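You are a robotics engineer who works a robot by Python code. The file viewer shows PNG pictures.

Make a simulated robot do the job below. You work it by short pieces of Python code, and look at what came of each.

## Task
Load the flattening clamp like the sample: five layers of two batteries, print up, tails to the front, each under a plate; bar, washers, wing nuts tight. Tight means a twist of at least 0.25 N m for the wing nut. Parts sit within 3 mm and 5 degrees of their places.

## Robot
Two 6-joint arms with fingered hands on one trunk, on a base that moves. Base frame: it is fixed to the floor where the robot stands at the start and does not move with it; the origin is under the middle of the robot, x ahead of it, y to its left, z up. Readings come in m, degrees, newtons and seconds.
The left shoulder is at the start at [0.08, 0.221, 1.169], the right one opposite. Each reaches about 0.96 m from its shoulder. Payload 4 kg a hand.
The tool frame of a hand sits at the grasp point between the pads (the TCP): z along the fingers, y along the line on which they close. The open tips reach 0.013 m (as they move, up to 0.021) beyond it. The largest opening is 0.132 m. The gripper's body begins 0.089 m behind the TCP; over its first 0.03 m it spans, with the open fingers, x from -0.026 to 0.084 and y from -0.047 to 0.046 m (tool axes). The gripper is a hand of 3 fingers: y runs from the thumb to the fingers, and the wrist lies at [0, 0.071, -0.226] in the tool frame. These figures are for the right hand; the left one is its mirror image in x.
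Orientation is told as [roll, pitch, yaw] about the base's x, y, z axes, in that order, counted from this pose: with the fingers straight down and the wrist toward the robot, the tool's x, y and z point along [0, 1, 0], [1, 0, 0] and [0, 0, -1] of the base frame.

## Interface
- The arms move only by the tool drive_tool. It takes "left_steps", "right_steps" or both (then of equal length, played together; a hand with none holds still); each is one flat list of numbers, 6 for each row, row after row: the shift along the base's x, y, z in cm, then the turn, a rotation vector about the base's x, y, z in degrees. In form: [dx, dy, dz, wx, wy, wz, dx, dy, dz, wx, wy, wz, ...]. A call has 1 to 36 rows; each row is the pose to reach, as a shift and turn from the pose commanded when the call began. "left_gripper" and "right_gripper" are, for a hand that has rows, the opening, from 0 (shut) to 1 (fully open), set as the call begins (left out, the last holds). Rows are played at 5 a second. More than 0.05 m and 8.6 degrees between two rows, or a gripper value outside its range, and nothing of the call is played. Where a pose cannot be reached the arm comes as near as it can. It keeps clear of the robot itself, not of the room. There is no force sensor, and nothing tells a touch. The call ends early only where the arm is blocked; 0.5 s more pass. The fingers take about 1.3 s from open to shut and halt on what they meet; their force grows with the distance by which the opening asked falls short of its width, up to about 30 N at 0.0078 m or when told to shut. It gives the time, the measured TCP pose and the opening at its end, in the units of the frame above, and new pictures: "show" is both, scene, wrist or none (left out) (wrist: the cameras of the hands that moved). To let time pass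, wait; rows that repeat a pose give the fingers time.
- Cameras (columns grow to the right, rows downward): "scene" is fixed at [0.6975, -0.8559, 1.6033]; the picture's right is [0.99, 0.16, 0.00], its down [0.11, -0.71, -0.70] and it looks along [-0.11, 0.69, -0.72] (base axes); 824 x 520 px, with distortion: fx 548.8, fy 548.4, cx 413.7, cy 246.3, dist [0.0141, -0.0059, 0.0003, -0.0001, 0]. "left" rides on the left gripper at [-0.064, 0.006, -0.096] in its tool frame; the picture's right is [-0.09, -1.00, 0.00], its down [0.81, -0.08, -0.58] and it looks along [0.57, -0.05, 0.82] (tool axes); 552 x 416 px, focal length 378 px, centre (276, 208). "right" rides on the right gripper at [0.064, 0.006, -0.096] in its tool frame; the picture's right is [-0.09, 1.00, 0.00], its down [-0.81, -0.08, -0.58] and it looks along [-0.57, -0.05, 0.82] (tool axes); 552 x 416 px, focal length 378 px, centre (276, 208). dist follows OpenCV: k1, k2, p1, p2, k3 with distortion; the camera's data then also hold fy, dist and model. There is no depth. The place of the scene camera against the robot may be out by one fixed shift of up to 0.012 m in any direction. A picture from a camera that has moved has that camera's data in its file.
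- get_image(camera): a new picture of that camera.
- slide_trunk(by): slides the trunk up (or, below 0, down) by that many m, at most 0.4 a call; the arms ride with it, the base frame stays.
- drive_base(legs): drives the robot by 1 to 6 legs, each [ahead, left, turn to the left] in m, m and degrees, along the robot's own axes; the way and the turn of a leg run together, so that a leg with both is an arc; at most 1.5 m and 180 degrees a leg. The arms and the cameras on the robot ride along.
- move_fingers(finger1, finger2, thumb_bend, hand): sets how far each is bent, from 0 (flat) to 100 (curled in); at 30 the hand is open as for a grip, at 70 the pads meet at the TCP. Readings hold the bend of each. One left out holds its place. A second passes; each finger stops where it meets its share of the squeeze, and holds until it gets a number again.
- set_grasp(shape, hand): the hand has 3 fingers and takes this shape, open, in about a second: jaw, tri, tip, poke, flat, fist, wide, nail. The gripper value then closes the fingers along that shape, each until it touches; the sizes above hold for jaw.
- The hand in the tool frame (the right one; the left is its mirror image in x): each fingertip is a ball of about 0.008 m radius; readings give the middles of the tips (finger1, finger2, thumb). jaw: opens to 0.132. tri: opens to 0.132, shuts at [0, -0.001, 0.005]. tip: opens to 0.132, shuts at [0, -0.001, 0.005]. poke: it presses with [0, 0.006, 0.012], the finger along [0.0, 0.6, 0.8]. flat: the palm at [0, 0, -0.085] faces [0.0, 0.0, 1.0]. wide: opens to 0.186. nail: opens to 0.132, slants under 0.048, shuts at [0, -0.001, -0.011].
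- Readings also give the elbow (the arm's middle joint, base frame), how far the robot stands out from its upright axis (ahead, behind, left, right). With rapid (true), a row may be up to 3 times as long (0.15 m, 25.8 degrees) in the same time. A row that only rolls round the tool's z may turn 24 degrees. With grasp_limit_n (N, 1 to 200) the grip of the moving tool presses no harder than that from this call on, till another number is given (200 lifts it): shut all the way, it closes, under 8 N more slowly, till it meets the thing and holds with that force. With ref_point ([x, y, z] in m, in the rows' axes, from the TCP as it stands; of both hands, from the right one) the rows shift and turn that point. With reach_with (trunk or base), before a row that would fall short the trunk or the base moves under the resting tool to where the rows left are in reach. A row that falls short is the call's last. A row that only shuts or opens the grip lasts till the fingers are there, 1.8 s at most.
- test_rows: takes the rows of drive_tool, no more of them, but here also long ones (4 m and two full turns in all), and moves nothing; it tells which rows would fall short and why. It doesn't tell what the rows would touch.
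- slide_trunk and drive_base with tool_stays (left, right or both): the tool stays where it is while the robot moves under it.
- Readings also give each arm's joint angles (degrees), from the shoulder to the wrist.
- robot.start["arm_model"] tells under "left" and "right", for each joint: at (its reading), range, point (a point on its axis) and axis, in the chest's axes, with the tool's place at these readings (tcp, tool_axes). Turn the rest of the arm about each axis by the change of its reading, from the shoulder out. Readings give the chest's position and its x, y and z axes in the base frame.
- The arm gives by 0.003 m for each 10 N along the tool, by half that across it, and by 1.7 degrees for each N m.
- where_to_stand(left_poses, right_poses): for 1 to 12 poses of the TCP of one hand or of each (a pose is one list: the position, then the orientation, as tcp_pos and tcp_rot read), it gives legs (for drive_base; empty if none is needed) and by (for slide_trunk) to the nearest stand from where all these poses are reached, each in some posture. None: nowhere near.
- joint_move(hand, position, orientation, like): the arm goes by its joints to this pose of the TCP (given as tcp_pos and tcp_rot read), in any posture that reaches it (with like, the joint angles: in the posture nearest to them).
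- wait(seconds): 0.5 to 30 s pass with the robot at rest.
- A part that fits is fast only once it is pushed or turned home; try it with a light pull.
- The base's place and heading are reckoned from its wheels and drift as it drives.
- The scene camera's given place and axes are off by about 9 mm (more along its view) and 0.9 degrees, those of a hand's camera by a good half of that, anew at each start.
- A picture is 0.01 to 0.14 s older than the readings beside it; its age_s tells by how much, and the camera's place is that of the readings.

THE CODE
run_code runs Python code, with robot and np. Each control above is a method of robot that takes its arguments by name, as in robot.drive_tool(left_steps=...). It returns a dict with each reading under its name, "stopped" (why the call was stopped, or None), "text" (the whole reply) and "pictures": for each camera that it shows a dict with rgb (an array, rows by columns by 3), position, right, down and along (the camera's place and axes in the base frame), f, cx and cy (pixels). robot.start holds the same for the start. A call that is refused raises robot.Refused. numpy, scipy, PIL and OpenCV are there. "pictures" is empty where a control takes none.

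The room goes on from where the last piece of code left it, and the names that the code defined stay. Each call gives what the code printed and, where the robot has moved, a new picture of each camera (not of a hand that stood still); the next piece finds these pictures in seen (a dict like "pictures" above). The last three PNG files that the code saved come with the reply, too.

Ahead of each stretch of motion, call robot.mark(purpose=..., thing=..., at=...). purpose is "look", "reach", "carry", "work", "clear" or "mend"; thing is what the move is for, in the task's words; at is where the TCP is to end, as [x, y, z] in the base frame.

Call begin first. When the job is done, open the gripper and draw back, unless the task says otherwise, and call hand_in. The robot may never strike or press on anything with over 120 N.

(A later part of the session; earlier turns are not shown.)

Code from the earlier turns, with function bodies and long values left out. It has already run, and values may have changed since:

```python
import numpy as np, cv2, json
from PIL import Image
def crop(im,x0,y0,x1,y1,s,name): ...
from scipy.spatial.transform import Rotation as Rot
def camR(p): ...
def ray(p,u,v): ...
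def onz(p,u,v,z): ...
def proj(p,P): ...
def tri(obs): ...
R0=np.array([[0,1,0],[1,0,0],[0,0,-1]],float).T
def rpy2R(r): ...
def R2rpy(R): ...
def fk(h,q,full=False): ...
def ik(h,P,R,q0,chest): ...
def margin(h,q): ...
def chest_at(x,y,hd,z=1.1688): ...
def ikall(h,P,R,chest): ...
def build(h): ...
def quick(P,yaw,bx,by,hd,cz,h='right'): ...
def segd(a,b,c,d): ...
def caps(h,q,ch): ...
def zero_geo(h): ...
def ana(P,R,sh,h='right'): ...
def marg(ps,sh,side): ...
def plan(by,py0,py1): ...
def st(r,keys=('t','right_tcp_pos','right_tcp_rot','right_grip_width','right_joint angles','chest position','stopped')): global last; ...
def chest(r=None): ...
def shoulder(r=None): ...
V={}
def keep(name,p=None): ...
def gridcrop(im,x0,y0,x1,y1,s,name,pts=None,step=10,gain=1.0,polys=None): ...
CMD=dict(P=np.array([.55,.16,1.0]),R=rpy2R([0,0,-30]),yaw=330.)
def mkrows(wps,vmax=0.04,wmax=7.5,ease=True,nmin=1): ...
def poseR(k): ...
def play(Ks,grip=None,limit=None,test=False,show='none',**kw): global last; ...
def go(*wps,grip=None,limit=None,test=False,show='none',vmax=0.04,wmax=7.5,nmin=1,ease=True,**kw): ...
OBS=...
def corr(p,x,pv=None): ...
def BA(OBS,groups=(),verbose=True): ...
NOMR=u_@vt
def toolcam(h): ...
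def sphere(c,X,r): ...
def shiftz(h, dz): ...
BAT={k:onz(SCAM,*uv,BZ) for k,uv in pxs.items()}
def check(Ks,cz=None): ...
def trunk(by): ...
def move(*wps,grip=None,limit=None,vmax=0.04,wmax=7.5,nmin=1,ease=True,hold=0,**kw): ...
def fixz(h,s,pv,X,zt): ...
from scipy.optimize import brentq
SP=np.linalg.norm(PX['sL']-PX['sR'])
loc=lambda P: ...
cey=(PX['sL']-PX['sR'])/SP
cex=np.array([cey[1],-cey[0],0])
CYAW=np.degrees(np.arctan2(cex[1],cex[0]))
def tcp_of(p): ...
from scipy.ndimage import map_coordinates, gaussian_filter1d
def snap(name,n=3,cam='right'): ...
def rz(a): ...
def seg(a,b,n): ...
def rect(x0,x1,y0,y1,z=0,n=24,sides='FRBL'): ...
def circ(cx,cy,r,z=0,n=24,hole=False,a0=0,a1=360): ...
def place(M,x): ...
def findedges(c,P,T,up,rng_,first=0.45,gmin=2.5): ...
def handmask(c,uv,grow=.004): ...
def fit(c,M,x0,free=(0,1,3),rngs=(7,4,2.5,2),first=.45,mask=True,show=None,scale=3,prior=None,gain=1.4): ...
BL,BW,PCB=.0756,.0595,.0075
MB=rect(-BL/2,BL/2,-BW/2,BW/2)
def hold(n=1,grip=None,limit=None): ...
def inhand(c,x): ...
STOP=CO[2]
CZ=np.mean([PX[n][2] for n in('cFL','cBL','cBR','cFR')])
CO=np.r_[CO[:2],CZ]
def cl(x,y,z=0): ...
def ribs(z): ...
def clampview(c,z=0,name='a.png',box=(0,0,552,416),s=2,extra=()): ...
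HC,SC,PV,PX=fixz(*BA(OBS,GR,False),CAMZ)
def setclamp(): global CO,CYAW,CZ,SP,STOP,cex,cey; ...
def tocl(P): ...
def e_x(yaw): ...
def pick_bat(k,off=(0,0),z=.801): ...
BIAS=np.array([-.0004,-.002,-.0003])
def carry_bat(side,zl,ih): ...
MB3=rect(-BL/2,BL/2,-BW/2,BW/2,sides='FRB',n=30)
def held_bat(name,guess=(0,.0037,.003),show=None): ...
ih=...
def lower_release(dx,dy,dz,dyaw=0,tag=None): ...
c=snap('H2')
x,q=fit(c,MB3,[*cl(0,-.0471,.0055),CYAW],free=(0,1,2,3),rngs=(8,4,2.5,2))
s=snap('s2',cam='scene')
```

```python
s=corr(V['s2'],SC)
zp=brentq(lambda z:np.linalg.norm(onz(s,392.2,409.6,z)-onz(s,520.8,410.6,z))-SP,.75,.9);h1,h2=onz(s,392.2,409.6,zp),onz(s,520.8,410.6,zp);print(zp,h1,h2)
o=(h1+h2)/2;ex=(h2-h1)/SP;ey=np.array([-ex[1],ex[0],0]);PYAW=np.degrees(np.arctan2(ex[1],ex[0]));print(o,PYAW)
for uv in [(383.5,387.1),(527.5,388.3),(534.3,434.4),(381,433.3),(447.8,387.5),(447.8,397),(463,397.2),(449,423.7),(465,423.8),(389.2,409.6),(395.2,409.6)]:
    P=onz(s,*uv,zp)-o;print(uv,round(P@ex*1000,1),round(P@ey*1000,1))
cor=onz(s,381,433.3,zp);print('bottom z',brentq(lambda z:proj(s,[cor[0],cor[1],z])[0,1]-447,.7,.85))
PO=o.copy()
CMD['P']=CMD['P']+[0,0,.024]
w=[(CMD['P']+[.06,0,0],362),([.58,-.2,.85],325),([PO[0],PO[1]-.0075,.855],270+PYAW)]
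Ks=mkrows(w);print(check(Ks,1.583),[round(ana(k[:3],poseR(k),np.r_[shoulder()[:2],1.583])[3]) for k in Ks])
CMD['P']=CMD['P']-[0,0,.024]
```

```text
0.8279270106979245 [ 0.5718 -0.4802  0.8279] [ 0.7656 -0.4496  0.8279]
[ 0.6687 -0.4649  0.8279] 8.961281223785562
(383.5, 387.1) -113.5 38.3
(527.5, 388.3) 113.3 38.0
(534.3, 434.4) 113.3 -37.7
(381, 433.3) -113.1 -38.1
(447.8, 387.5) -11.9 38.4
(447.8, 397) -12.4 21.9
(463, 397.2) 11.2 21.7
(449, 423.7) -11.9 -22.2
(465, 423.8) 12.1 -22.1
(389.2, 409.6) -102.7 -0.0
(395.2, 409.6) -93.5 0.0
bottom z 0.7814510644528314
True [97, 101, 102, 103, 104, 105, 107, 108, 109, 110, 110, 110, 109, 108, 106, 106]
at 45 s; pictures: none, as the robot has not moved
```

```python
PL,PW,NW,NY,HR=.1133,.038,.012,.022,.0046
robot.mark(purpose='reach',thing='plate 1',at=[float(PO[0]),float(PO[1]-.008),0.83])
trunk(.024)
pex=e_x(PYAW);pey=np.array([-pex[1],pex[0],0])
Hv=np.r_[(PO-pey*.008)[:2],.856]
r=move((CMD['P']+[.06,0,0],362),([.58,-.2,.85],325),(Hv,270+PYAW),grip=.58)
c=snap('P1');print(r['right_fingertips'])
# plate model: x across (width), y along the length, as in the clamp
def plate_model(n=26):
    e=[seg((-PW,PL,0),(-PW,NW,0),n),seg((-PW,-NW,0),(-PW,-PL,0),n),seg((PW,-PL,0),(PW,-NW,0),n),seg((PW,NW,0),(PW,PL,0),n),
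       seg((-PW,-PL,0),(PW,-PL,0),n),seg((PW,PL,0),(-PW,PL,0),n),
       seg((-PW,NW,0),(-NY,NW,0),10),seg((-NY,NW,0),(-NY,-NW,0),10),seg((-NY,-NW,0),(-PW,-NW,0),10),
       seg((PW,-NW,0),(NY,-NW,0),10),seg((NY,-NW,0),(NY,NW,0),10),seg((NY,NW,0),(PW,NW,0),10),
       circ(0,-SP/2,HR,hole=True,n=16),circ(0,SP/2,HR,hole=True,n=16)]
    return np.vstack(e)
MP=plate_model()
x,q=fit(c,MP,[*PO[:2],.826,PYAW-90],free=(0,1,2,3),rngs=(10,6,4,2.5,2),show='a.png',scale=2.5);print(x,q)
```

```text
46.1 | [0.4204, -0.0156, 0.8534] | [-0.3, -0.1, 5.5] | 0.0934 | [-26.7, -18.5, 0.0, 91.8, 33.8, -95.0, 56.5] | [0.1928, -0.0967, 1.583] | None
t 49.9 P [0.6706, -0.4749, 0.8558] err mm [ 0.7 -2.1 -0.2] deg [-0.03  0.2   0.04] w 0.0758 J [87, 13, 0, 58, 21, -106, 32] cz 1.5816 
[[0.012, 0.0464, 0.0052], [-0.0117, 0.0458, 0.0053], [0.0001, -0.0463, 0.0042]]
[  0.6666  -0.4625   0.8261 -80.9522   0.       0.    ] (166, 248, 0.11)
at 50 s; pictures: scene, right, left, a.png
```

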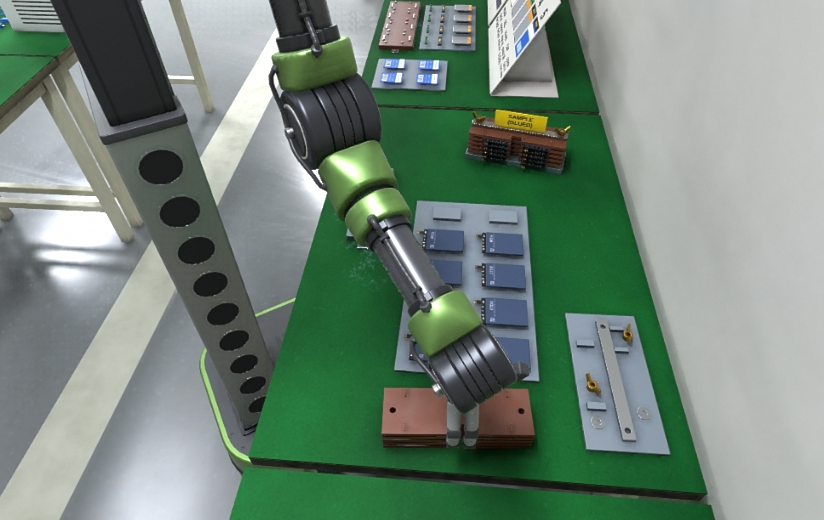

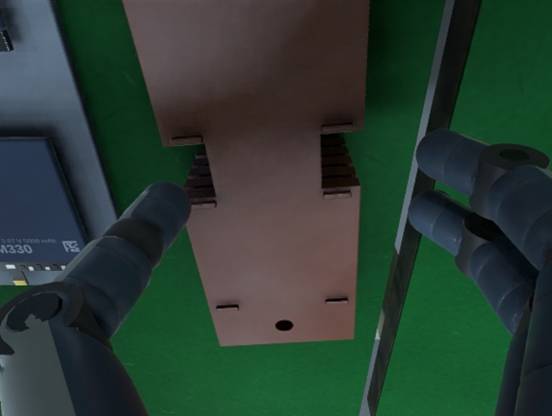

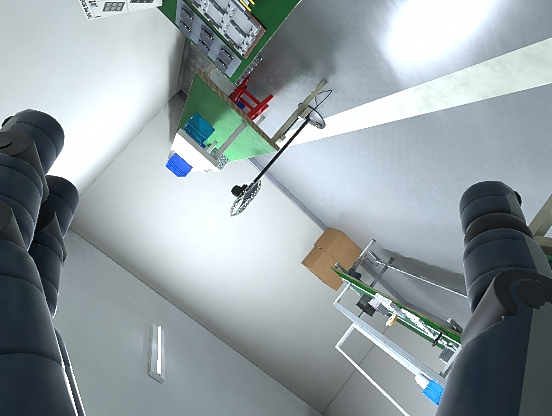

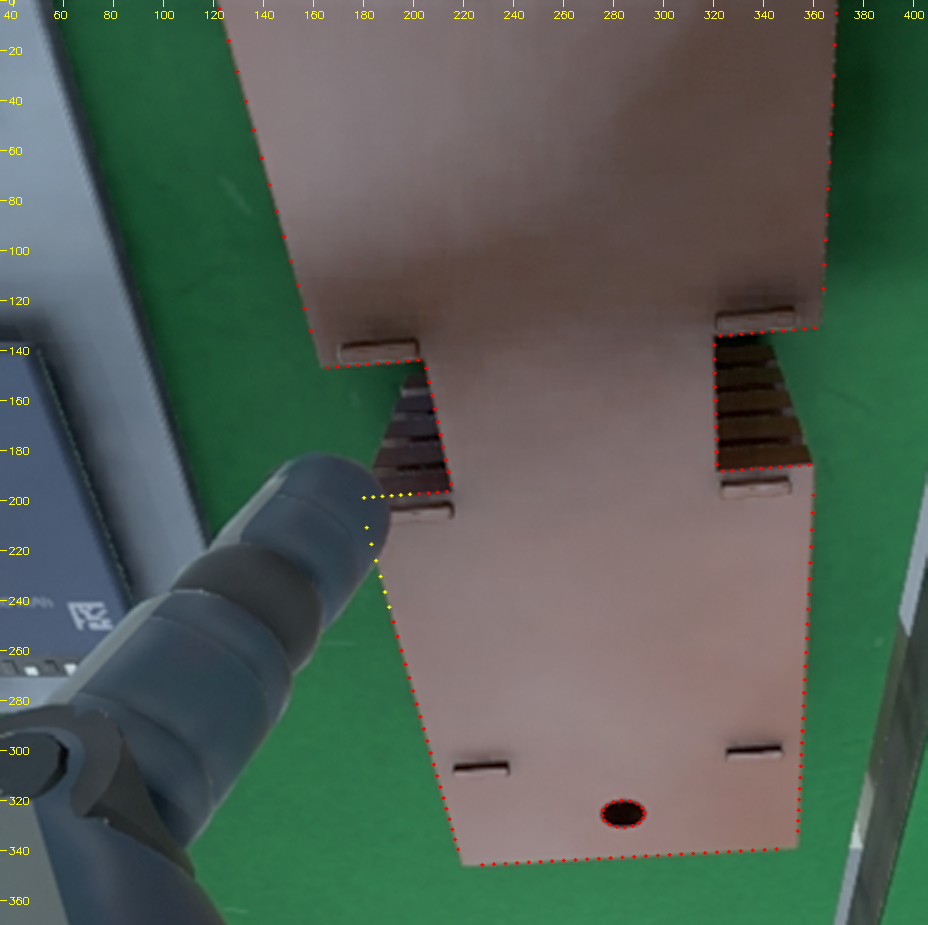

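```python
zz=np.arange(0.002,-.05,-.00025);prof=[]
for xx in np.linspace(.025,.033,5):
    uv=proj(c,np.array([[xx,-NW,z] for z in zz])@rz(x[3]).T+x[:3]);prof.append(map_coordinates(c['rgb'][...,0].astype(float),[uv[:,1],uv[:,0]],order=3))
prof=np.mean(prof,0);g=gaussian_filter1d(prof,1.2,order=1)
print([(round(zz[i]*1000,1),round(g[i],1)) for i in range(1,len(g)-1) if abs(g[i])>0.8 and abs(g[i])>=abs(g[i-1]) and abs(g[i])>abs(g[i+1])])
PST=x.copy();ih=inhand('P1',x);print(ih)
R=tcp_of(V['P1'])[1]
T=CMD['P']+R@(ih-np.array([0,-.008,.003]));print(T,R2rpy(R))
r=move((np.r_[T[:2],T[2]+.016],279.05),(T,279.05),vmax=.012)
def held_plate(name,guess=(0,-.008,.003),show=None,free=(0,1,2,3),rngs=(10,6,4,2.5,2)):
    c=corr(V[name],HC);P,R=tcp_of(V[name])
    x,q=fit(c,MP,[*(P+R@guess),R2rpy(R)[2]],free=free,rngs=rngs,show=show,scale=2);return x,q,inhand(name,x)
c=snap('P2');x,q,ih=held_plate('P2');print(x,q,ih*1000)
```

```text
[(np.float64(0.0), np.float64(-6.1)), (np.float64(-7.5), np.float64(-2.9)), (np.float64(-10.0), np.float64(2.5)), (np.float64(-17.5), np.float64(-2.5)), (np.float64(-20.2), np.float64(2.0)), (np.float64(-27.5), np.float64(-2.0)), (np.float64(-30.2), np.float64(1.1)), (np.float64(-37.2), np.float64(-0.9)), (np.float64(-40.8), np.float64(1.0)), (np.float64(-47.0), np.float64(-1.0))]
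[-0.0002 -0.0133  0.0295]
[ 0.6687 -0.4676  0.8295] [ -0.2805   0.16   -80.7741]
t 51.6 P [0.6692, -0.4708, 0.829] err mm [ 0.5 -3.2 -0.5] deg [-0.03  0.2  -0.15] w 0.0758 J [87, 15, 0, 51, 21, -100, 30] cz 1.5816 
[  0.6662  -0.4632   0.8269 -80.9317   0.       0.    ] (162, 248, 0.1) [ 0.5819 -8.3346  3.1819]
at 52 s; pictures: scene, right
```

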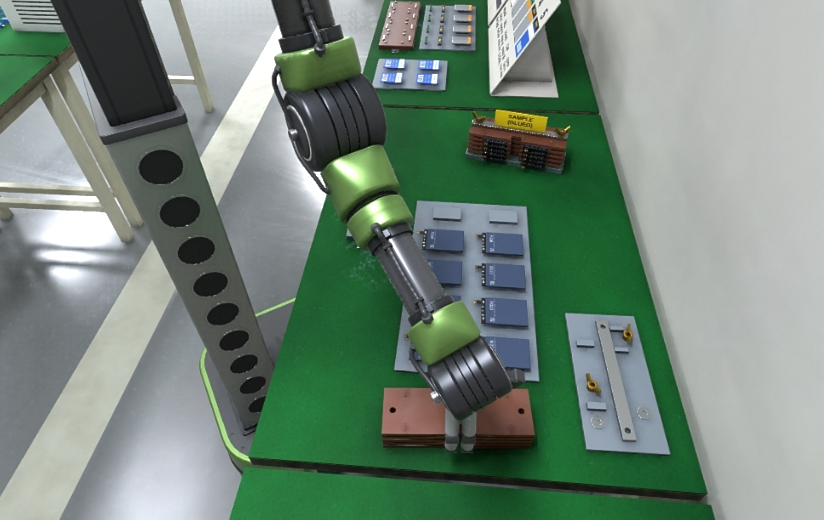

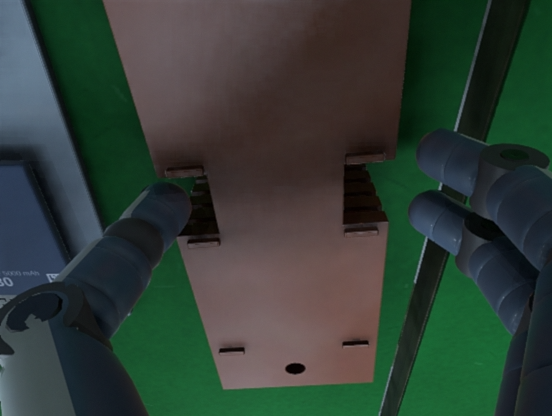

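```python
r=hold(3,grip=0,limit=15);print(r['right_fingertips'])
c=snap('P3');x,q,ih=held_plate('P3');print(x,q,ih*1000)
robot.mark(purpose='carry',thing='plate 1',at=[float(CO[0]+.008),float(CO[1]),0.81])
r=move((CMD['P']+[0,0,.02],279.05),vmax=.008);print(r['right_fingertips'])
c=snap('P4');x,q,ih=held_plate('P4',free=(0,1,2,3,4,5),show='a.png');print(x,q,ih*1000)
```

```text
t 53.4 P [0.6685, -0.4707, 0.8286] err mm [-0.2 -3.1 -0.9] deg [-0.03  0.2  -0.15] w 0.0546 J [87, 15, 0, 51, 21, -100, 30] cz 1.5816 
[[0.0128, 0.0363, 0.0045], [-0.0117, 0.0363, 0.0053], [-0.0003, -0.036, 0.004]]
[  0.6662  -0.4626   0.8279 -80.7043   0.       0.    ] (131, 248, 0.09) [ 1.1325 -8.1184  2.3845]
t 55.1 P [0.6695, -0.4706, 0.8475] err mm [ 0.8 -3.  -2. ] deg [-0.03  0.2  -0.15] w 0.0552 J [87, 13, 0, 57, 21, -105, 32] cz 1.5816 
[[0.0128, 0.0363, 0.0045], [-0.0117, 0.0363, 0.0053], [-0.0003, -0.036, 0.004]]
[  0.668   -0.4631   0.8471 -80.6483  -0.053    0.5759] (132, 248, 0.1) [ 1.185  -8.1124  2.4577]
at 55 s; pictures: scene, right, a.png
```

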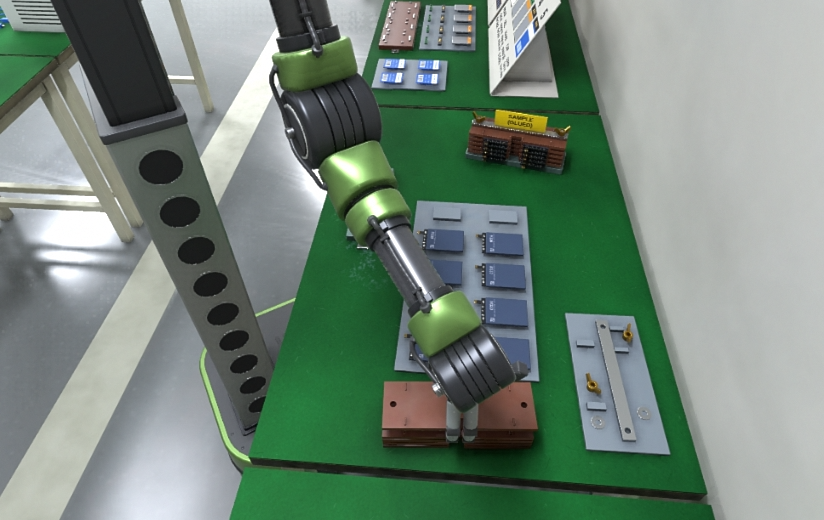

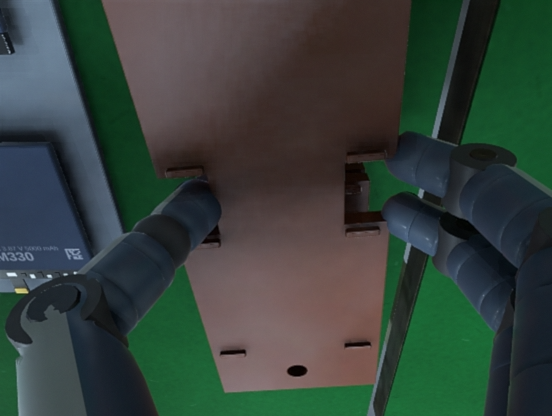

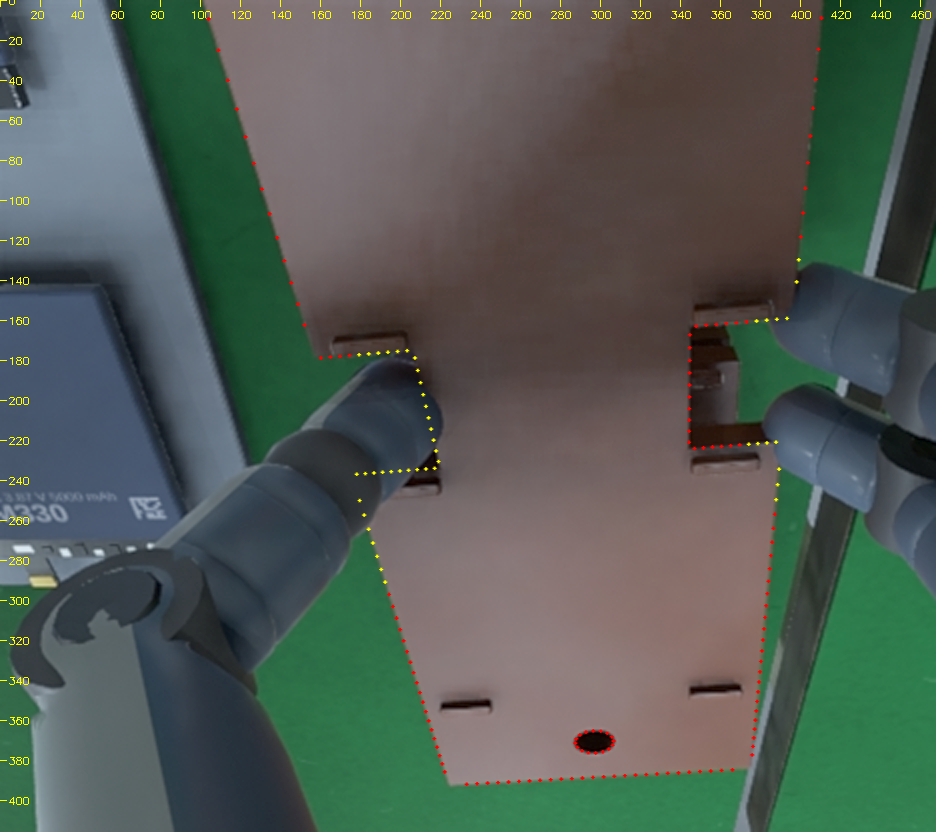

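```python
offs=np.array([rpy2R(V[n]['rot']).T@(V[n]['position']-V[n]['tcp']) for n in V if 'tcp' in V[n] and V[n]['f']<400]);NOMP2=offs.mean(0);print(NOMP2,offs.std(0),len(offs))
def fused(name):
    """camera pose averaged over the two independent readings"""
    p=dict(V[name]);R1=tcp_of(p)[1];R2=rpy2R(p['rot']);Rm=Rot.from_matrix([R1,R2]).mean().as_matrix()
    C=(np.array(p['position'])+p['tcp']+R2@NOMP2)/2;Rc=NOMR@Rm.T
    p.update(position=C,right=Rc[0],down=Rc[1],along=Rc[2]);return p
def plate_in_hand(name,guess=(0,-.008,.003),show=None):
    x,q,ih=held_plate(name,guess,show=show,free=(0,1,2,3,4,5));P,R=tcp_of(V[name])
    Rp=place(MP[:1],x)[2];return ih,R.T@Rp,q
def part_world(name,ih,Rh,fz=True):
    P,R=tcp_of(fused(name) if fz else V[name]);Pp=P+R@ih;Rp=R@Rh
    return Pp,Rp
def yawof(Rp): return np.degrees(np.arctan2(-Rp[0,1],Rp[1,1]))
ih,Rh,q=plate_in_hand('P4');dyaw=yawof(R0@Rh);print(ih,dyaw)
def carry_plate(ih,dyaw):
    yw=360+CYAW-dyaw+.15
    T=cl(0,0,STOP-CZ+.012)-rpy2R([0,0,yw])@ih-BIAS
    P0=CMD['P'].copy()
    w=[([P0[0]-.01,P0[1]+.04,max(P0[2]+.008,.845)],282),([.59,-.2,.868],320),(T+cex*.085-cey*.045+[0,0,.003],yw-12),(T+cex*.02+[0,0,.003],yw),(T,yw)]
    return move(*w)
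r=carry_plate(ih,dyaw)
def hover_report(name):
    c=snap(name);ih,Rh,q=plate_in_hand(name);out=[]
    for fz in (False,True):
        Pp,Rp=part_world(name,ih,Rh,fz);hl,hr=tocl(Pp+Rp@[0,SP/2,0])-[0,SP*500,0],tocl(Pp+Rp@[0,-SP/2,0])+[0,SP*500,0]
        print('holes L',hl.round(1),'R',hr.round(1),'pitch',round(np.degrees(Rp[2,0]),2),q,(ih*1000).round(1))
    return hl,hr
hl,hr=hover_report('P5')
s=snap('s3',cam='scene');gridcrop(s['rgb'],325,125,425,255,7,'a.png',gain=1.3);
```

```text
[ 0.0631  0.0057 -0.0968] [0.0008 0.0008 0.0007] 21
[ 0.0012 -0.0081  0.0025] 0.22269041738759965
t 58.9 P [0.4278, 0.03, 0.8882] err mm [ 0.2 -2.3 -2.9] deg [-0.29 -0.13  0.05] w 0.0544 J [-29, -14, 0, 94, 35, -99, 63] cz 1.5821 
holes L [-2.3  1.2 90. ] R [ 1.7  1.2 93.3] pitch -0.12 (122, 248, 0.18) [ 2.4 -8.   2.6]
holes L [-1.8  0.5 90. ] R [ 1.9  0.6 93.3] pitch -0.08 (122, 248, 0.18) [ 2.4 -8.   2.6]
at 59 s; pictures: scene, right, a.png
```

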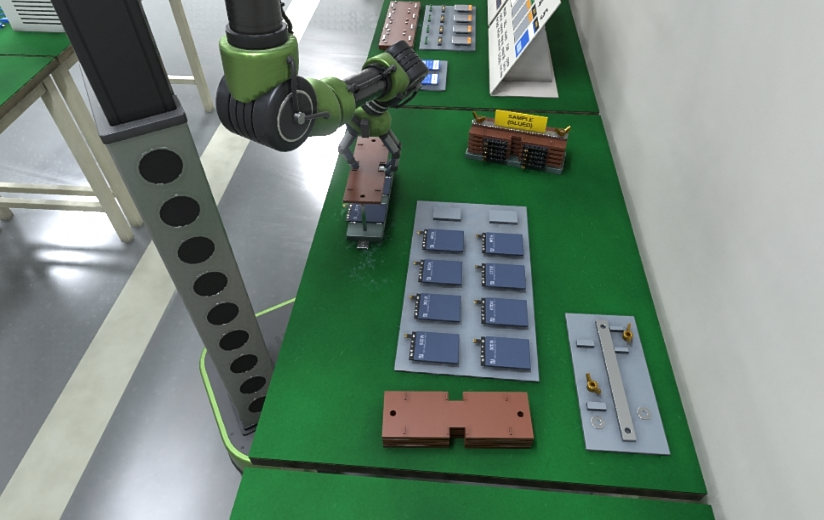

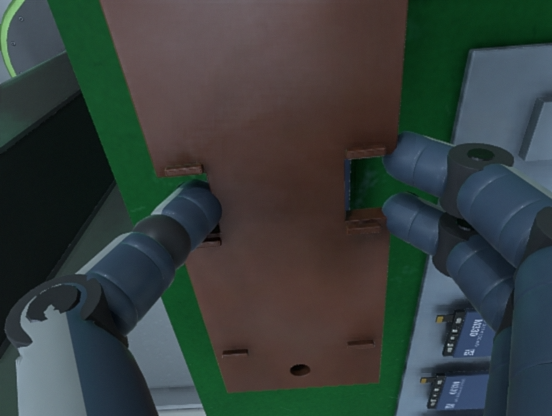

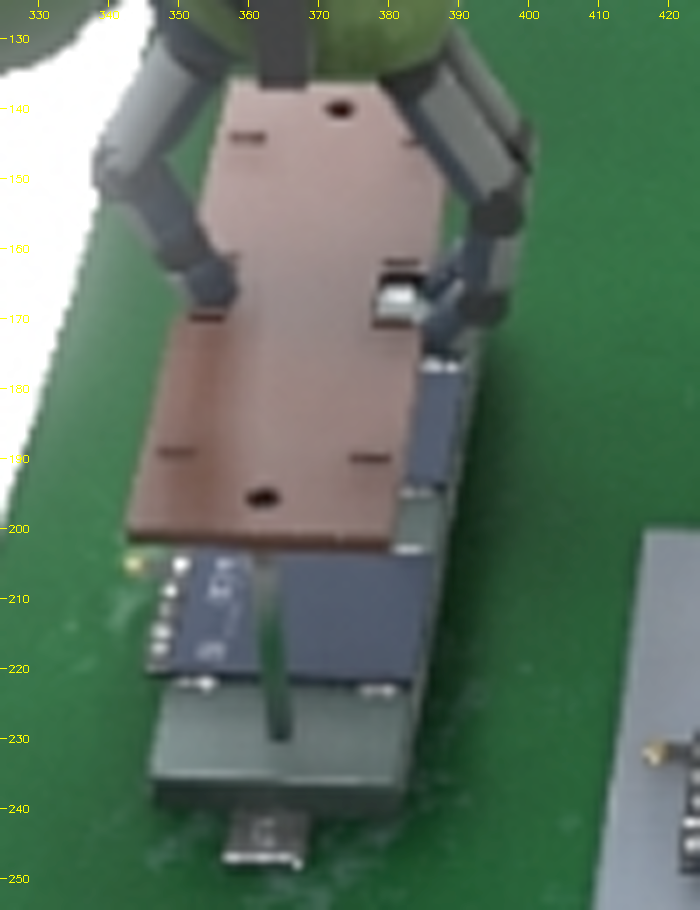

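```python
def blob(img,uv,r=3.2,dark=True):
    g=img.astype(float).mean(2);u,v=uv
    for _ in range(4):
        x0,y0=int(round(u)),int(round(v));Y,X=np.mgrid[y0-6:y0+7,x0-6:x0+7];w=g[y0-6:y0+7,x0-6:x0+7]
        d=np.hypot(X-u,(Y-v)*1.25);bg=np.median(w[(d>r)&(d<r+1.5)]);m=np.clip((bg-w) if dark else (w-bg),0,None)*(d<r)
        m=np.clip(m-.15*m.max(),0,None);u,v=(m*X).sum()/m.sum(),(m*Y).sum()/m.sum()
    return np.array([u,v])
def scene_holes(s,hl,hr):
    out=[]
    for h,sy in((hl,1),(hr,-1)):
        p=proj(s,cl(h[0]/1e3,sy*SP/2+h[1]/1e3,h[2]/1e3))[0];b=blob(s['rgb'],p);Q=tocl(onz(s,*b,CZ+h[2]/1e3))-[0,sy*SP*500,0];out.append(Q);print('scene hole',b.round(2),Q.round(1))
    return out
scene_holes(s,hl,hr)
s1_=corr(V['S'],SC)
for n in('sL','sR'):print(n,proj(s1_,PX[n]),OBS[n]['S'])
# stud shafts in the empty-clamp scene picture
for sy in (1,-1):
    for z in (.02,.04,.055):
        p=proj(s1_,cl(0,sy*SP/2,z))[0];us=np.arange(-5,5.01,.25)
        pr=map_coordinates(s1_['rgb'].astype(float).mean(2),[np.full_like(us,p[1]),p[0]+us],order=1);m=np.clip(np.minimum(pr[:4].mean(),pr[-4:].mean())-pr,0,None)
        print(sy,z,round((m*us).sum()/max(m.sum(),1e-6),2),round(m.max()))
```

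```text
scene hole [373.16 140.16] [-2.5  2.4 90. ]
scene hole [362.05 195.74] [ 1.5  1.9 93.3]
sL [[374.3894 143.9498]] (374.4, 143.9)
sR [[361.6659 200.778 ]] (361.9, 200.7)
1 0.02 -4.23 0
1 0.04 -0.48 0
1 0.055 3.91 0
-1 0.02 -0.04 74
-1 0.04 -0.03 96
-1 0.055 -0.05 67
at 59 s; pictures: none, as the robot has not moved
```

```python
T=CMD['P']+cex*.0003-cey*.001;yw=CMD['yaw']-1.15
Ks=np.array([np.r_[T+[0,0,-z],yw,0,0] for z in (0,.001,.003,.006,.009,.012,.016)])
r=play(Ks)
hl,hr=hover_report('P6')
s=snap('s4',cam='scene');gridcrop(s['rgb'],325,125,425,255,6,'a.png',gain=1.3);
```

```text
t 61.5 P [0.4289, 0.0287, 0.8732] err mm [ 0.9 -2.7 -1.9] deg [-0.01  0.1  -0.2 ] w 0.0544 J [-28, -14, 0, 91, 36, -97, 62] cz 1.5821 
holes L [ 0.9 -2.3 74.3] R [-0.1 -2.3 76.7] pitch -0.11 (120, 248, 0.23) [ 2.  -8.   2.6]
holes L [ 1.5 -2.  75. ] R [ 0.3 -2.  77.2] pitch -0.14 (120, 248, 0.23) [ 2.  -8.   2.6]
at 62 s; pictures: scene, right, a.png
```

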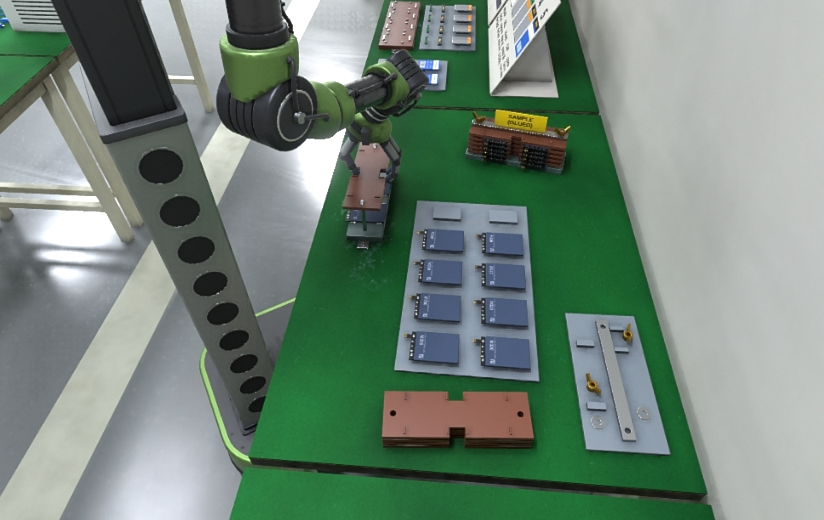

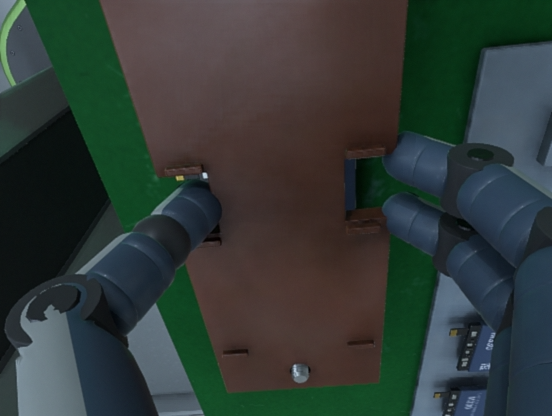

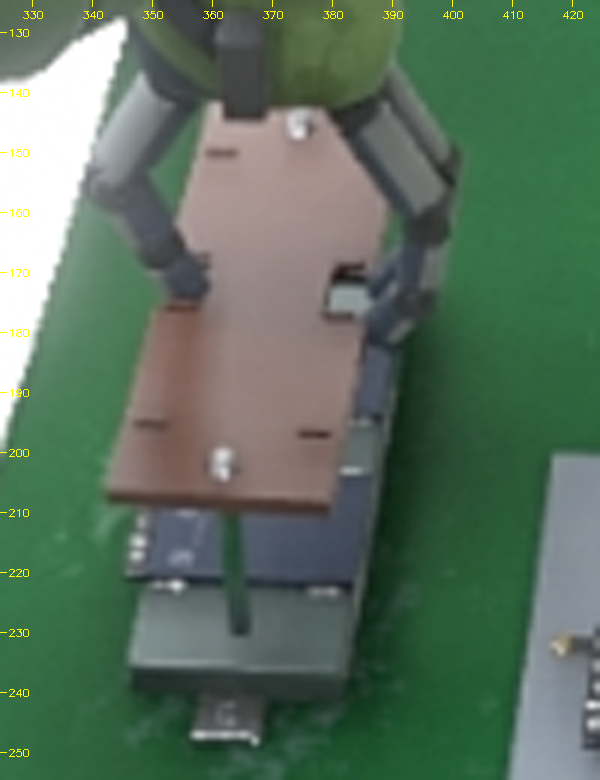

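```python
T=CMD['P']+cey*.0003-cex*.0003
z0=CMD['P'][2]; zend=CZ+.012+.0026+.0012
zs=np.r_[np.linspace(z0,zend+.008,7)[1:],zend+.004,zend+.0015,zend]
r=play(np.array([np.r_[T[:2],z,CMD['yaw'],0,0] for z in zs]))
hl,hr=hover_report('P7')
s=snap('s5',cam='scene');gridcrop(s['rgb'],325,140,425,255,6,'a.png',gain=1.3);
```

```text
t 63.7 P [0.4269, 0.0298, 0.8097] err mm [-0.8 -1.8 -0.9] deg [-0.01  0.1  -0.1 ] w 0.0544 J [-29, -9, 0, 76, 35, -87, 56] cz 1.5821 
holes L [ 0.1 -1.2 12.8] R [-0.4 -1.2 13.6] pitch -0.36 (117, 248, 0.17) [ 2.4 -7.9  2.7]
holes L [ 0.  -0.6 12.8] R [-0.6 -0.6 13.4] pitch -0.36 (117, 248, 0.17) [ 2.4 -7.9  2.7]
at 64 s; pictures: scene, right, a.png
```

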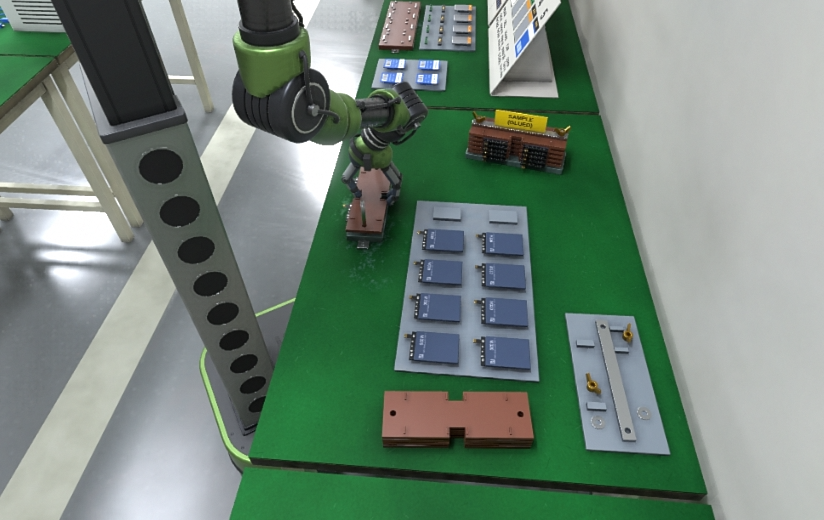

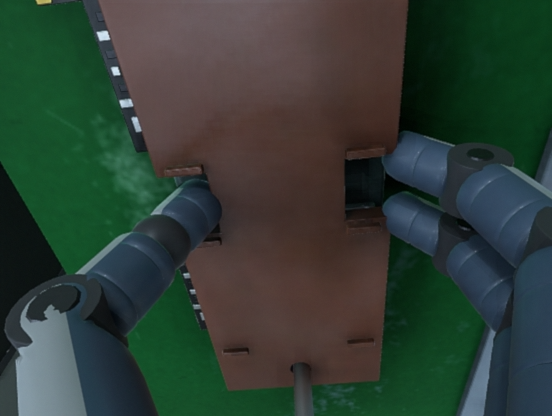

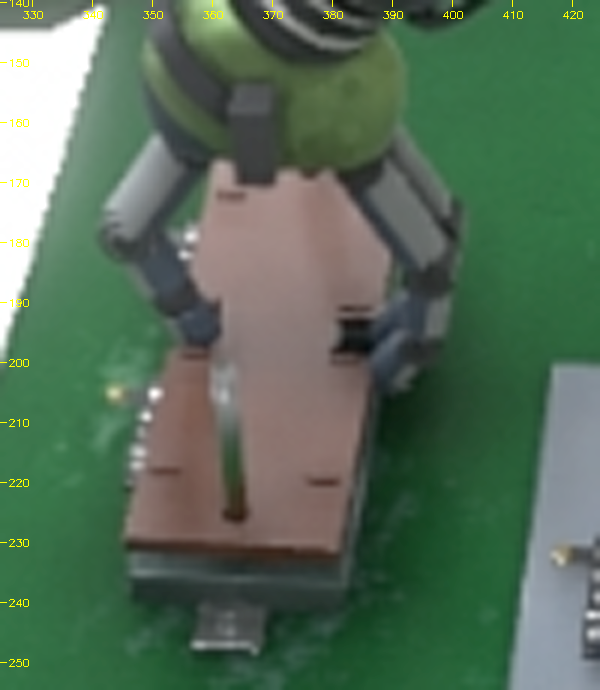

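```python
def release_plate(tag,level):
    robot.mark(purpose='clear',thing='plate',at=[float(v) for v in CMD['P']+[0,0,.028]])
    hold(1,grip=.55)
    move((CMD['P']+[0,0,.028],CMD['yaw']),vmax=.02)
    c=snap(tag);x,q=fit(corr(fused(tag),HC),MP,[*cl(0,0,.012*level),CYAW],free=(0,1,2,3,4,5),rngs=(8,4,2.5,2));print('plate',tocl(x).round(1),x[3:].round(2),q);return x
x=release_plate('P8',1)
def pick_bat(k,off=(-.001,-.001),z=.801):
    x=BAT[k];G=np.r_[x[:2]+off,z]-e_x(4.4)*.0034+[0,.002,0]
    robot.mark(purpose='reach',thing='next battery',at=[float(v) for v in G])
    P0=CMD['P'];a=P0+cex*.085;a[2]=max(P0[2],.832)
    d=G-a;d[2]=0;L=np.linalg.norm(d);u=d/L
    a[:2]+=(u*.01)[:2]
    w=[(a,364.8),(np.r_[(G-u*.012)[:2],.826],364.4),(G+[0,0,.012],364.4),(G,364.4)]
    r=move(*w,grip=0.72)
    n='g%d%d'%k;snap(n);x,q,ih=held_bat(n);print('open',x[:4],q,(ih*1000).round(1))
    assert q[0]>50 and abs(ih[0])<.004 and abs(ih[1]-.0035)<.004 and .001<ih[2]<.0052,'look first'
    r=hold(3,grip=0,limit=8)
    snap(n);x,q,ih=held_bat(n);print('shut',q,(ih*1000).round(1),r['right_fingertips'])
    assert .075<r['right_grip_width']<.084
    return ih
ih=pick_bat((1,1))
```

```text
t 65.2 P [0.4271, 0.0302, 0.8094] err mm [-0.6 -1.4 -1.2] deg [-0.01  0.1  -0.1 ] w 0.0734 J [-29, -9, 0, 76, 35, -87, 55] cz 1.5821 
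t 66.6 P [0.4279, 0.0296, 0.8379] err mm [ 0.2 -2.  -0.7] deg [-0.01  0.1  -0.1 ] w 0.0729 J [-29, -12, 0, 83, 35, -92, 58] cz 1.5821 
plate [ 0.4 -0.1 11.6] [ 4.88 -0.1  -0.02] (151, 248, 0.23)
t 69.2 P [0.7156, -0.0653, 0.7991] err mm [-1.8 -3.8 -1.9] deg [-0.1  -0.01  0.2 ] w 0.0955 J [17, 19, 0, 39, 11, -96, 15] cz 1.5812 
open [ 0.7221 -0.0624  0.797   4.4468] (77, 90, 0.12) [1.2 4.4 3. ]
t 70.5 P [0.7152, -0.0652, 0.7993] err mm [-2.2 -3.7 -1.7] deg [-0.02  0.3   0.2 ] w 0.0828 J [17, 19, 0, 39, 11, -97, 15] cz 1.5812 
shut (3, 90, 0.0) [ 34.5 -41.5 -96.8] [[0.0127, 0.0559, 0.0052], [-0.0117, 0.0558, 0.0047], [0.0, -0.0442, 0.0039]]
at 70 s; pictures: scene, right
```

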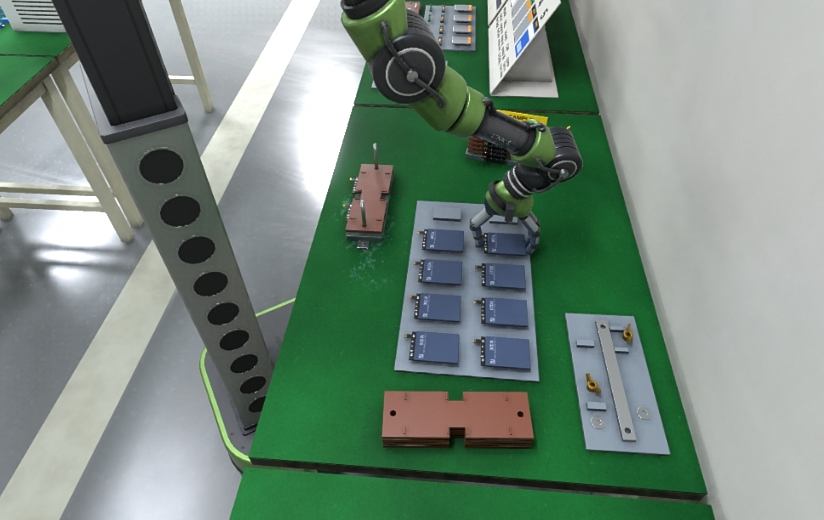

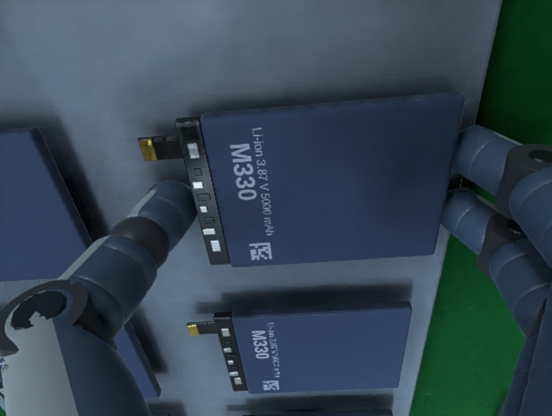

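```python
def hb(name,show=None):
    f=V[name]['rd']['right_fingertips'];y=((f[0][1]+f[1][1])/2+f[2][1])/2+.0034
    return held_bat(name,(0.0005,y,.003),show)
x,q,ih=hb('g11');print(q,ih*1000)
def seat_report(name,side,level,show='a.png'):
    snap(name);xb,q,ih=hb(name);c=corr(V[name],HC)
    # plate edges not hidden by the held battery
    P,T_,R=place(MP,np.r_[cl(0,0,.012*level),CYAW,0,0]);uv=proj(c,P)
    box=proj(c,np.array([[-BL/2-.023,-BW/2-.003,0],[BL/2+.003,-BW/2-.003,0],[BL/2+.003,BW/2+.006,0],[-BL/2-.023,BW/2+.006,0]])@rz(xb[3]).T+xb[:3]).astype(np.float32)
    vis=np.array([cv2.pointPolygonTest(box,(float(u),float(v)),False)<0 for u,v in uv])
    xp,qp=fit(c,MP[vis],[*cl(0,0,.012*level),CYAW],free=(0,1,2,3),rngs=(7,4,2.5,2),prior=[4,4,3,1])
    d=rz(xp[3]).T@(xb[:3]-xp[:3])*1000-[0,side*47.1,5.2]
    print('plate',tocl(xp).round(1),round(xp[3],2),qp,'| battery',q,(ih*1000).round(1),'| offset',d.round(1),'yaw',round(xb[3]-xp[3],2))
    if show:
        W=lambda L:proj(c,np.array(L)@rz(xp[3]).T+xp[:3])
        pol=[W([[sx*.028+a,y+b,.0028] for a,b in((-.0055,-.001),(.0055,-.001),(.0055,.001),(-.0055,.001))]) for sx in(-1,1) for y in(-.0795,-.01475,.01475,.0795)]
        pts=np.vstack([proj(c,place(MP[vis],xp)[0]),proj(c,place(MB3,xb)[0])])
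        im_=gridcrop(c['rgb'],110,0,480,416,2,None,polys=[np.clip(p,-2000,2000) for p in pol],gain=1.5,step=40)
        for u,v in pts: cv2.circle(im_,(int(((u-110+.5)*2-.5)*16),int(((v+.5)*2-.5)*16)),14,(255,255,0),-1,cv2.LINE_AA,4)
        Image.fromarray(im_).save(show)
    return d,xb[3]-xp[3]
r=carry_bat(1,.012,ih+[0,.0005,0])
d,dy=seat_report('h',1,1)
```

```text
(70, 90, 0.16) [1.3597 9.1528 3.0243]
t 73.6 P [0.4055, 0.0746, 0.8212] err mm [-0.2 -2.9 -3.4] deg [ 0.02 -0.2  -0.17] w 0.0792 J [-36, -5, 0, 74, 37, -86, 61] cz 1.5822 
plate [-0.1 -0.1 12.8] 4.97 (129, 186, 0.22) | battery (75, 90, 0.23) [1.2 9.4 3.2] | offset [-0.4 -1.7  5.7] yaw -0.05
at 74 s; pictures: scene, right, a.png
```

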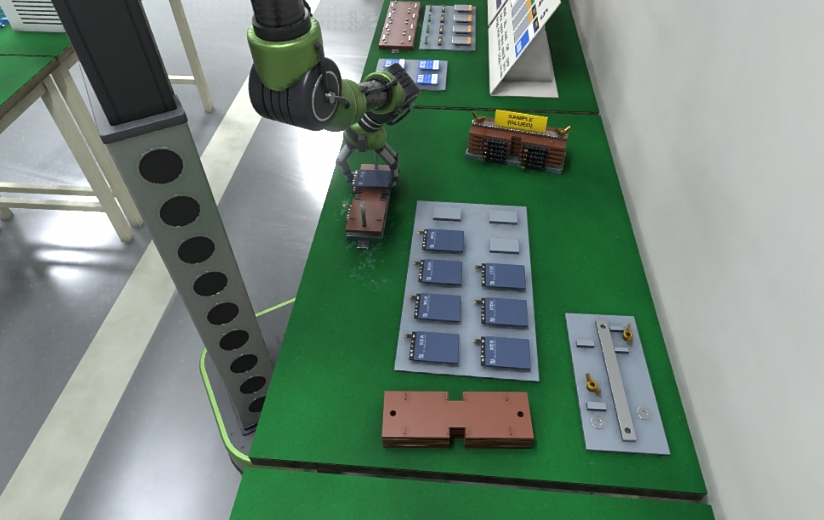

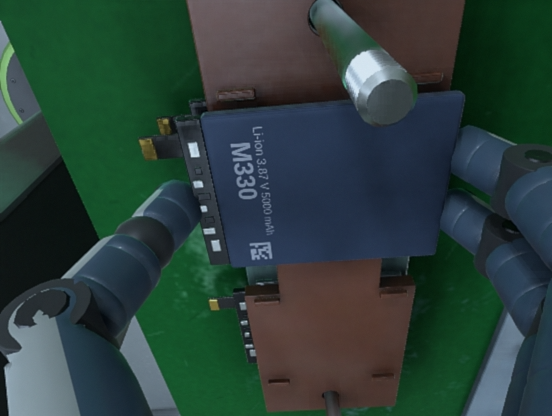

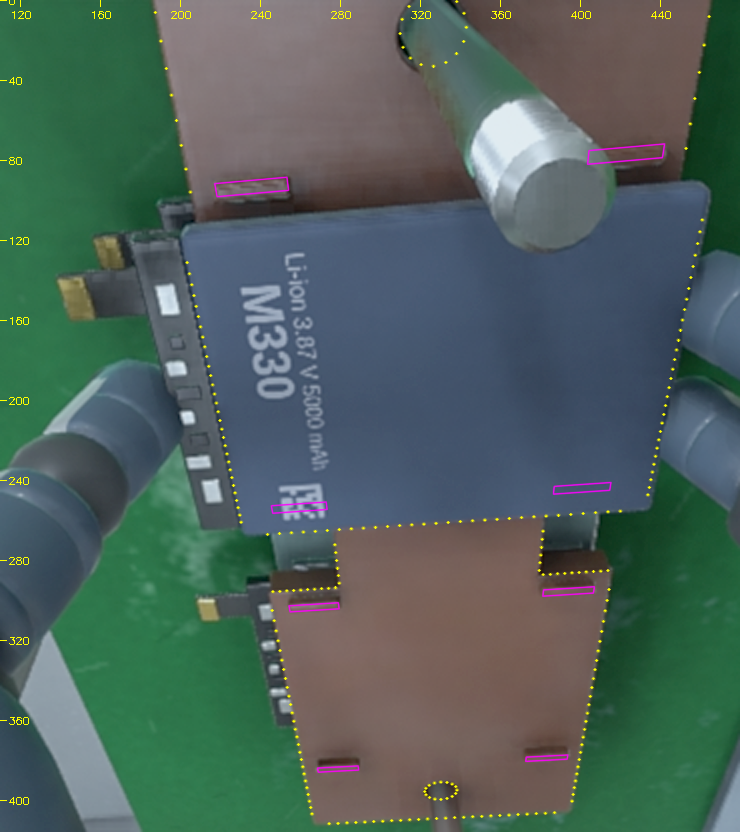

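```python
def seated(name,side,level):
    snap(name);c=corr(V[name],HC)
    xb,q=fit(c,MB3,[*cl(0,side*.0471,.012*level+.005),CYAW],free=(0,1,2,3),rngs=(8,4,2.5,2))
    P,T_,R=place(MP,np.r_[cl(0,0,.012*level),CYAW,0,0]);uv=proj(c,P);vis=np.ones(len(MP),bool)
    for sd in ([side] if side>0 else [1,-1]):
        box=proj(c,[cl(a,sd*.0471+b,.012*level+.005) for a,b in((-.062,-.035),(.042,-.035),(.042,.036),(-.062,.036))]).astype(np.float32)
        vis&=np.array([cv2.pointPolygonTest(box,(float(u),float(v)),False)<0 for u,v in uv])
    xp,qp=fit(c,MP[vis],[*cl(0,0,.012*level),CYAW],free=(0,1,2,3),rngs=(7,4,2.5,2),prior=[4,4,3,1])
    d=rz(xp[3]).T@(xb[:3]-xp[:3])*1000-[0,side*47.1,0]
    print('SEATED offset',d.round(1),'yaw',round(xb[3]-xp[3],2),q,qp,'plate',tocl(xp).round(1))
    Image.fromarray(c['rgb']).save('b.png');return d
def set_down(d,dy,side,level):
    lower_release(-d[0]/1e3,-d[1]/1e3,(d[2]+.3)/1e3,-dy)
    e=seated('st%d%d'%(level,side),side,level)
    assert abs(e[0])<2 and abs(e[1])<2 and 3.3<e[2]<6.4,'check the seat'
def pick_bat(k,off=(-.001,-.001),z=.8015):
    if k[1]==1: z+=.002
    x=BAT[k];G=np.r_[x[:2]+off,z]-e_x(4.4)*.0028+[0,.0025,0]
    robot.mark(purpose='reach',thing='next battery',at=[float(v) for v in G])
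    P0=CMD['P'];a=P0+cex*.085;a[2]=max(P0[2],.832)
    d=G-a;d[2]=0;L=np.linalg.norm(d);u=d/L
    a[:2]+=(u*.01)[:2]
    w=[(a,364.8),(np.r_[(G-u*.012)[:2],.826],364.4),(G+[0,0,.012],364.4),(G,364.4)]
    r=move(*w,grip=0.71)
    n='g%d%d'%k;snap(n);x,q,ih=held_bat(n);print('open',x[:4],q,(ih*1000).round(1))
    assert q[0]>50 and abs(ih[0])<.004 and abs(ih[1]-.0035)<.0035 and .001<ih[2]<.0056,'look first'
    r=hold(3,grip=0,limit=8)
    snap(n);x,q,ih=hb(n);print('shut',q,(ih*1000).round(1),r['right_fingertips'])
    assert .075<r['right_grip_width']<.084 and q[0]>50
    return ih
BIAS=np.array([-.0002,-.0025,-.002])
set_down(d,dy,1,1)
ih=pick_bat((1,0))
r=carry_bat(-1,.012,ih)
d,dy=seat_report('h',-1,1)
```

```text
t 74.4 P [0.4062, 0.0778, 0.8176] err mm [ 0.2 -1.4 -1. ] deg [-0.08 -0.21 -0.12] w 0.0792 J [-36, -4, 0, 72, 37, -86, 61] cz 1.5822 
t 75.7 P [0.4066, 0.0781, 0.8171] err mm [ 0.6 -1.1 -1.5] deg [-0.08 -0.21 -0.12] w 0.0958 J [-36, -4, 0, 72, 37, -86, 61] cz 1.5822 
t 77.0 P [0.4068, 0.0784, 0.8453] err mm [ 0.8 -0.8 -1.3] deg [-0.08 -0.21 -0.12] w 0.0952 J [-36, -6, 0, 79, 37, -90, 64] cz 1.5822 
SEATED offset [0.7 2.3 5.9] yaw -0.08 (83, 90, 0.25) (136, 190, 0.22) plate [-1.2  0.9 14.4]
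Traceback (most recent call last):
  File "code50", line 33, in <module>
    set_down(d,dy,1,1)
    ~~~~~~~~^^^^^^^^^^
  File "code50", line 16, in set_down
    assert abs(e[0])<2 and abs(e[1])<2 and 3.3<e[2]<6.4,'check the seat'
           ^^^^^^^^^^^^^^^^^^^^^^^^^^^^^^^^^^^^^^^^^^^^
AssertionError: check the seat
at 77 s; pictures: scene, right, b.png
```

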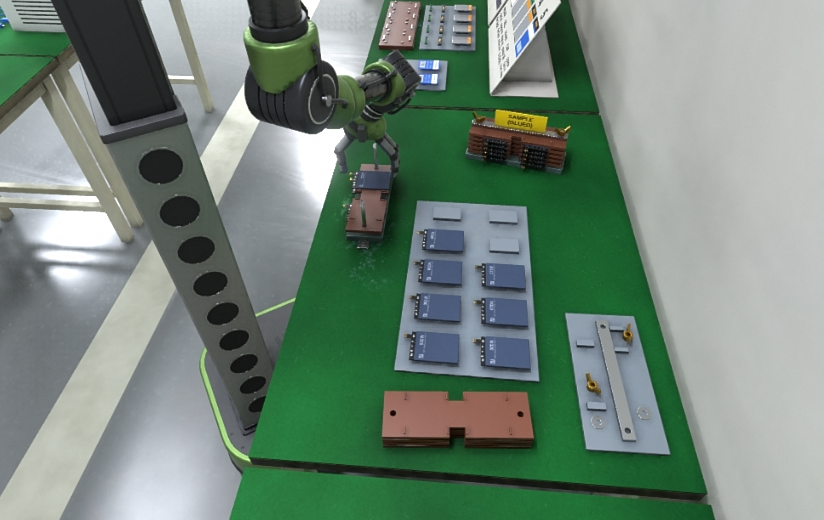

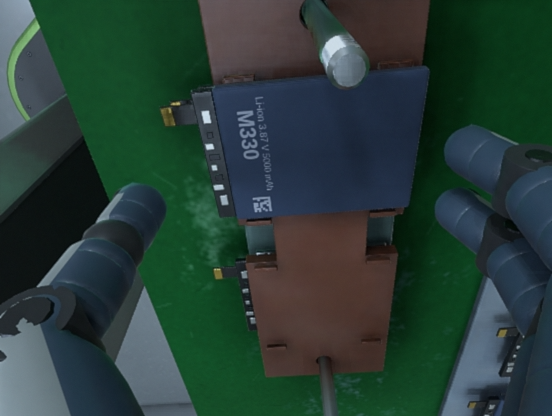

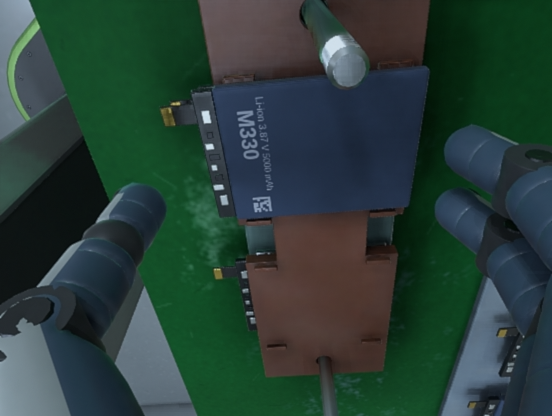

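```python
c=snap('x1',n=6)
gridcrop(c['rgb'],150,45,440,290,4,'a.png',gain=1.6,step=20)
xb,q=fit(c,MB,[*cl(0,.0485,.018),CYAW],free=(0,1,2,3,4,5),rngs=(6,4,2.5,2));print(tocl(xb),xb[3:],q)
xb,q=fit(c,MB3,[*cl(0,.0485,.018),CYAW],free=(0,1,2,3,4),rngs=(6,4,2.5,2));print(tocl(xb),xb[3:],q)
for n,sd,lv in(('F2',1,0),('H2',-1,0)):
    xb,q=fit(corr(V[n],HC),MB3,[*cl(0,sd*.0471,.005),CYAW],free=(0,1,2,3,4),rngs=(6,4,2.5,2));print(n,tocl(xb),xb[3:],q)
```

```text
[-0.3819 49.3638 20.3695] [5.1618 2.6176 0.3356] (91, 96, 0.18)
[-0.4436 49.1732 20.2354] [5.1351 2.9088 0.    ] (89, 90, 0.09)
F2 [ 1.046  46.5947  4.8539] [5.073  0.2891 0.    ] (86, 90, 0.11)
H2 [ -0.2458 -46.3353   4.2675] [4.9227 0.0632 0.    ] (89, 90, 0.15)
at 77 s; pictures: a.png
```

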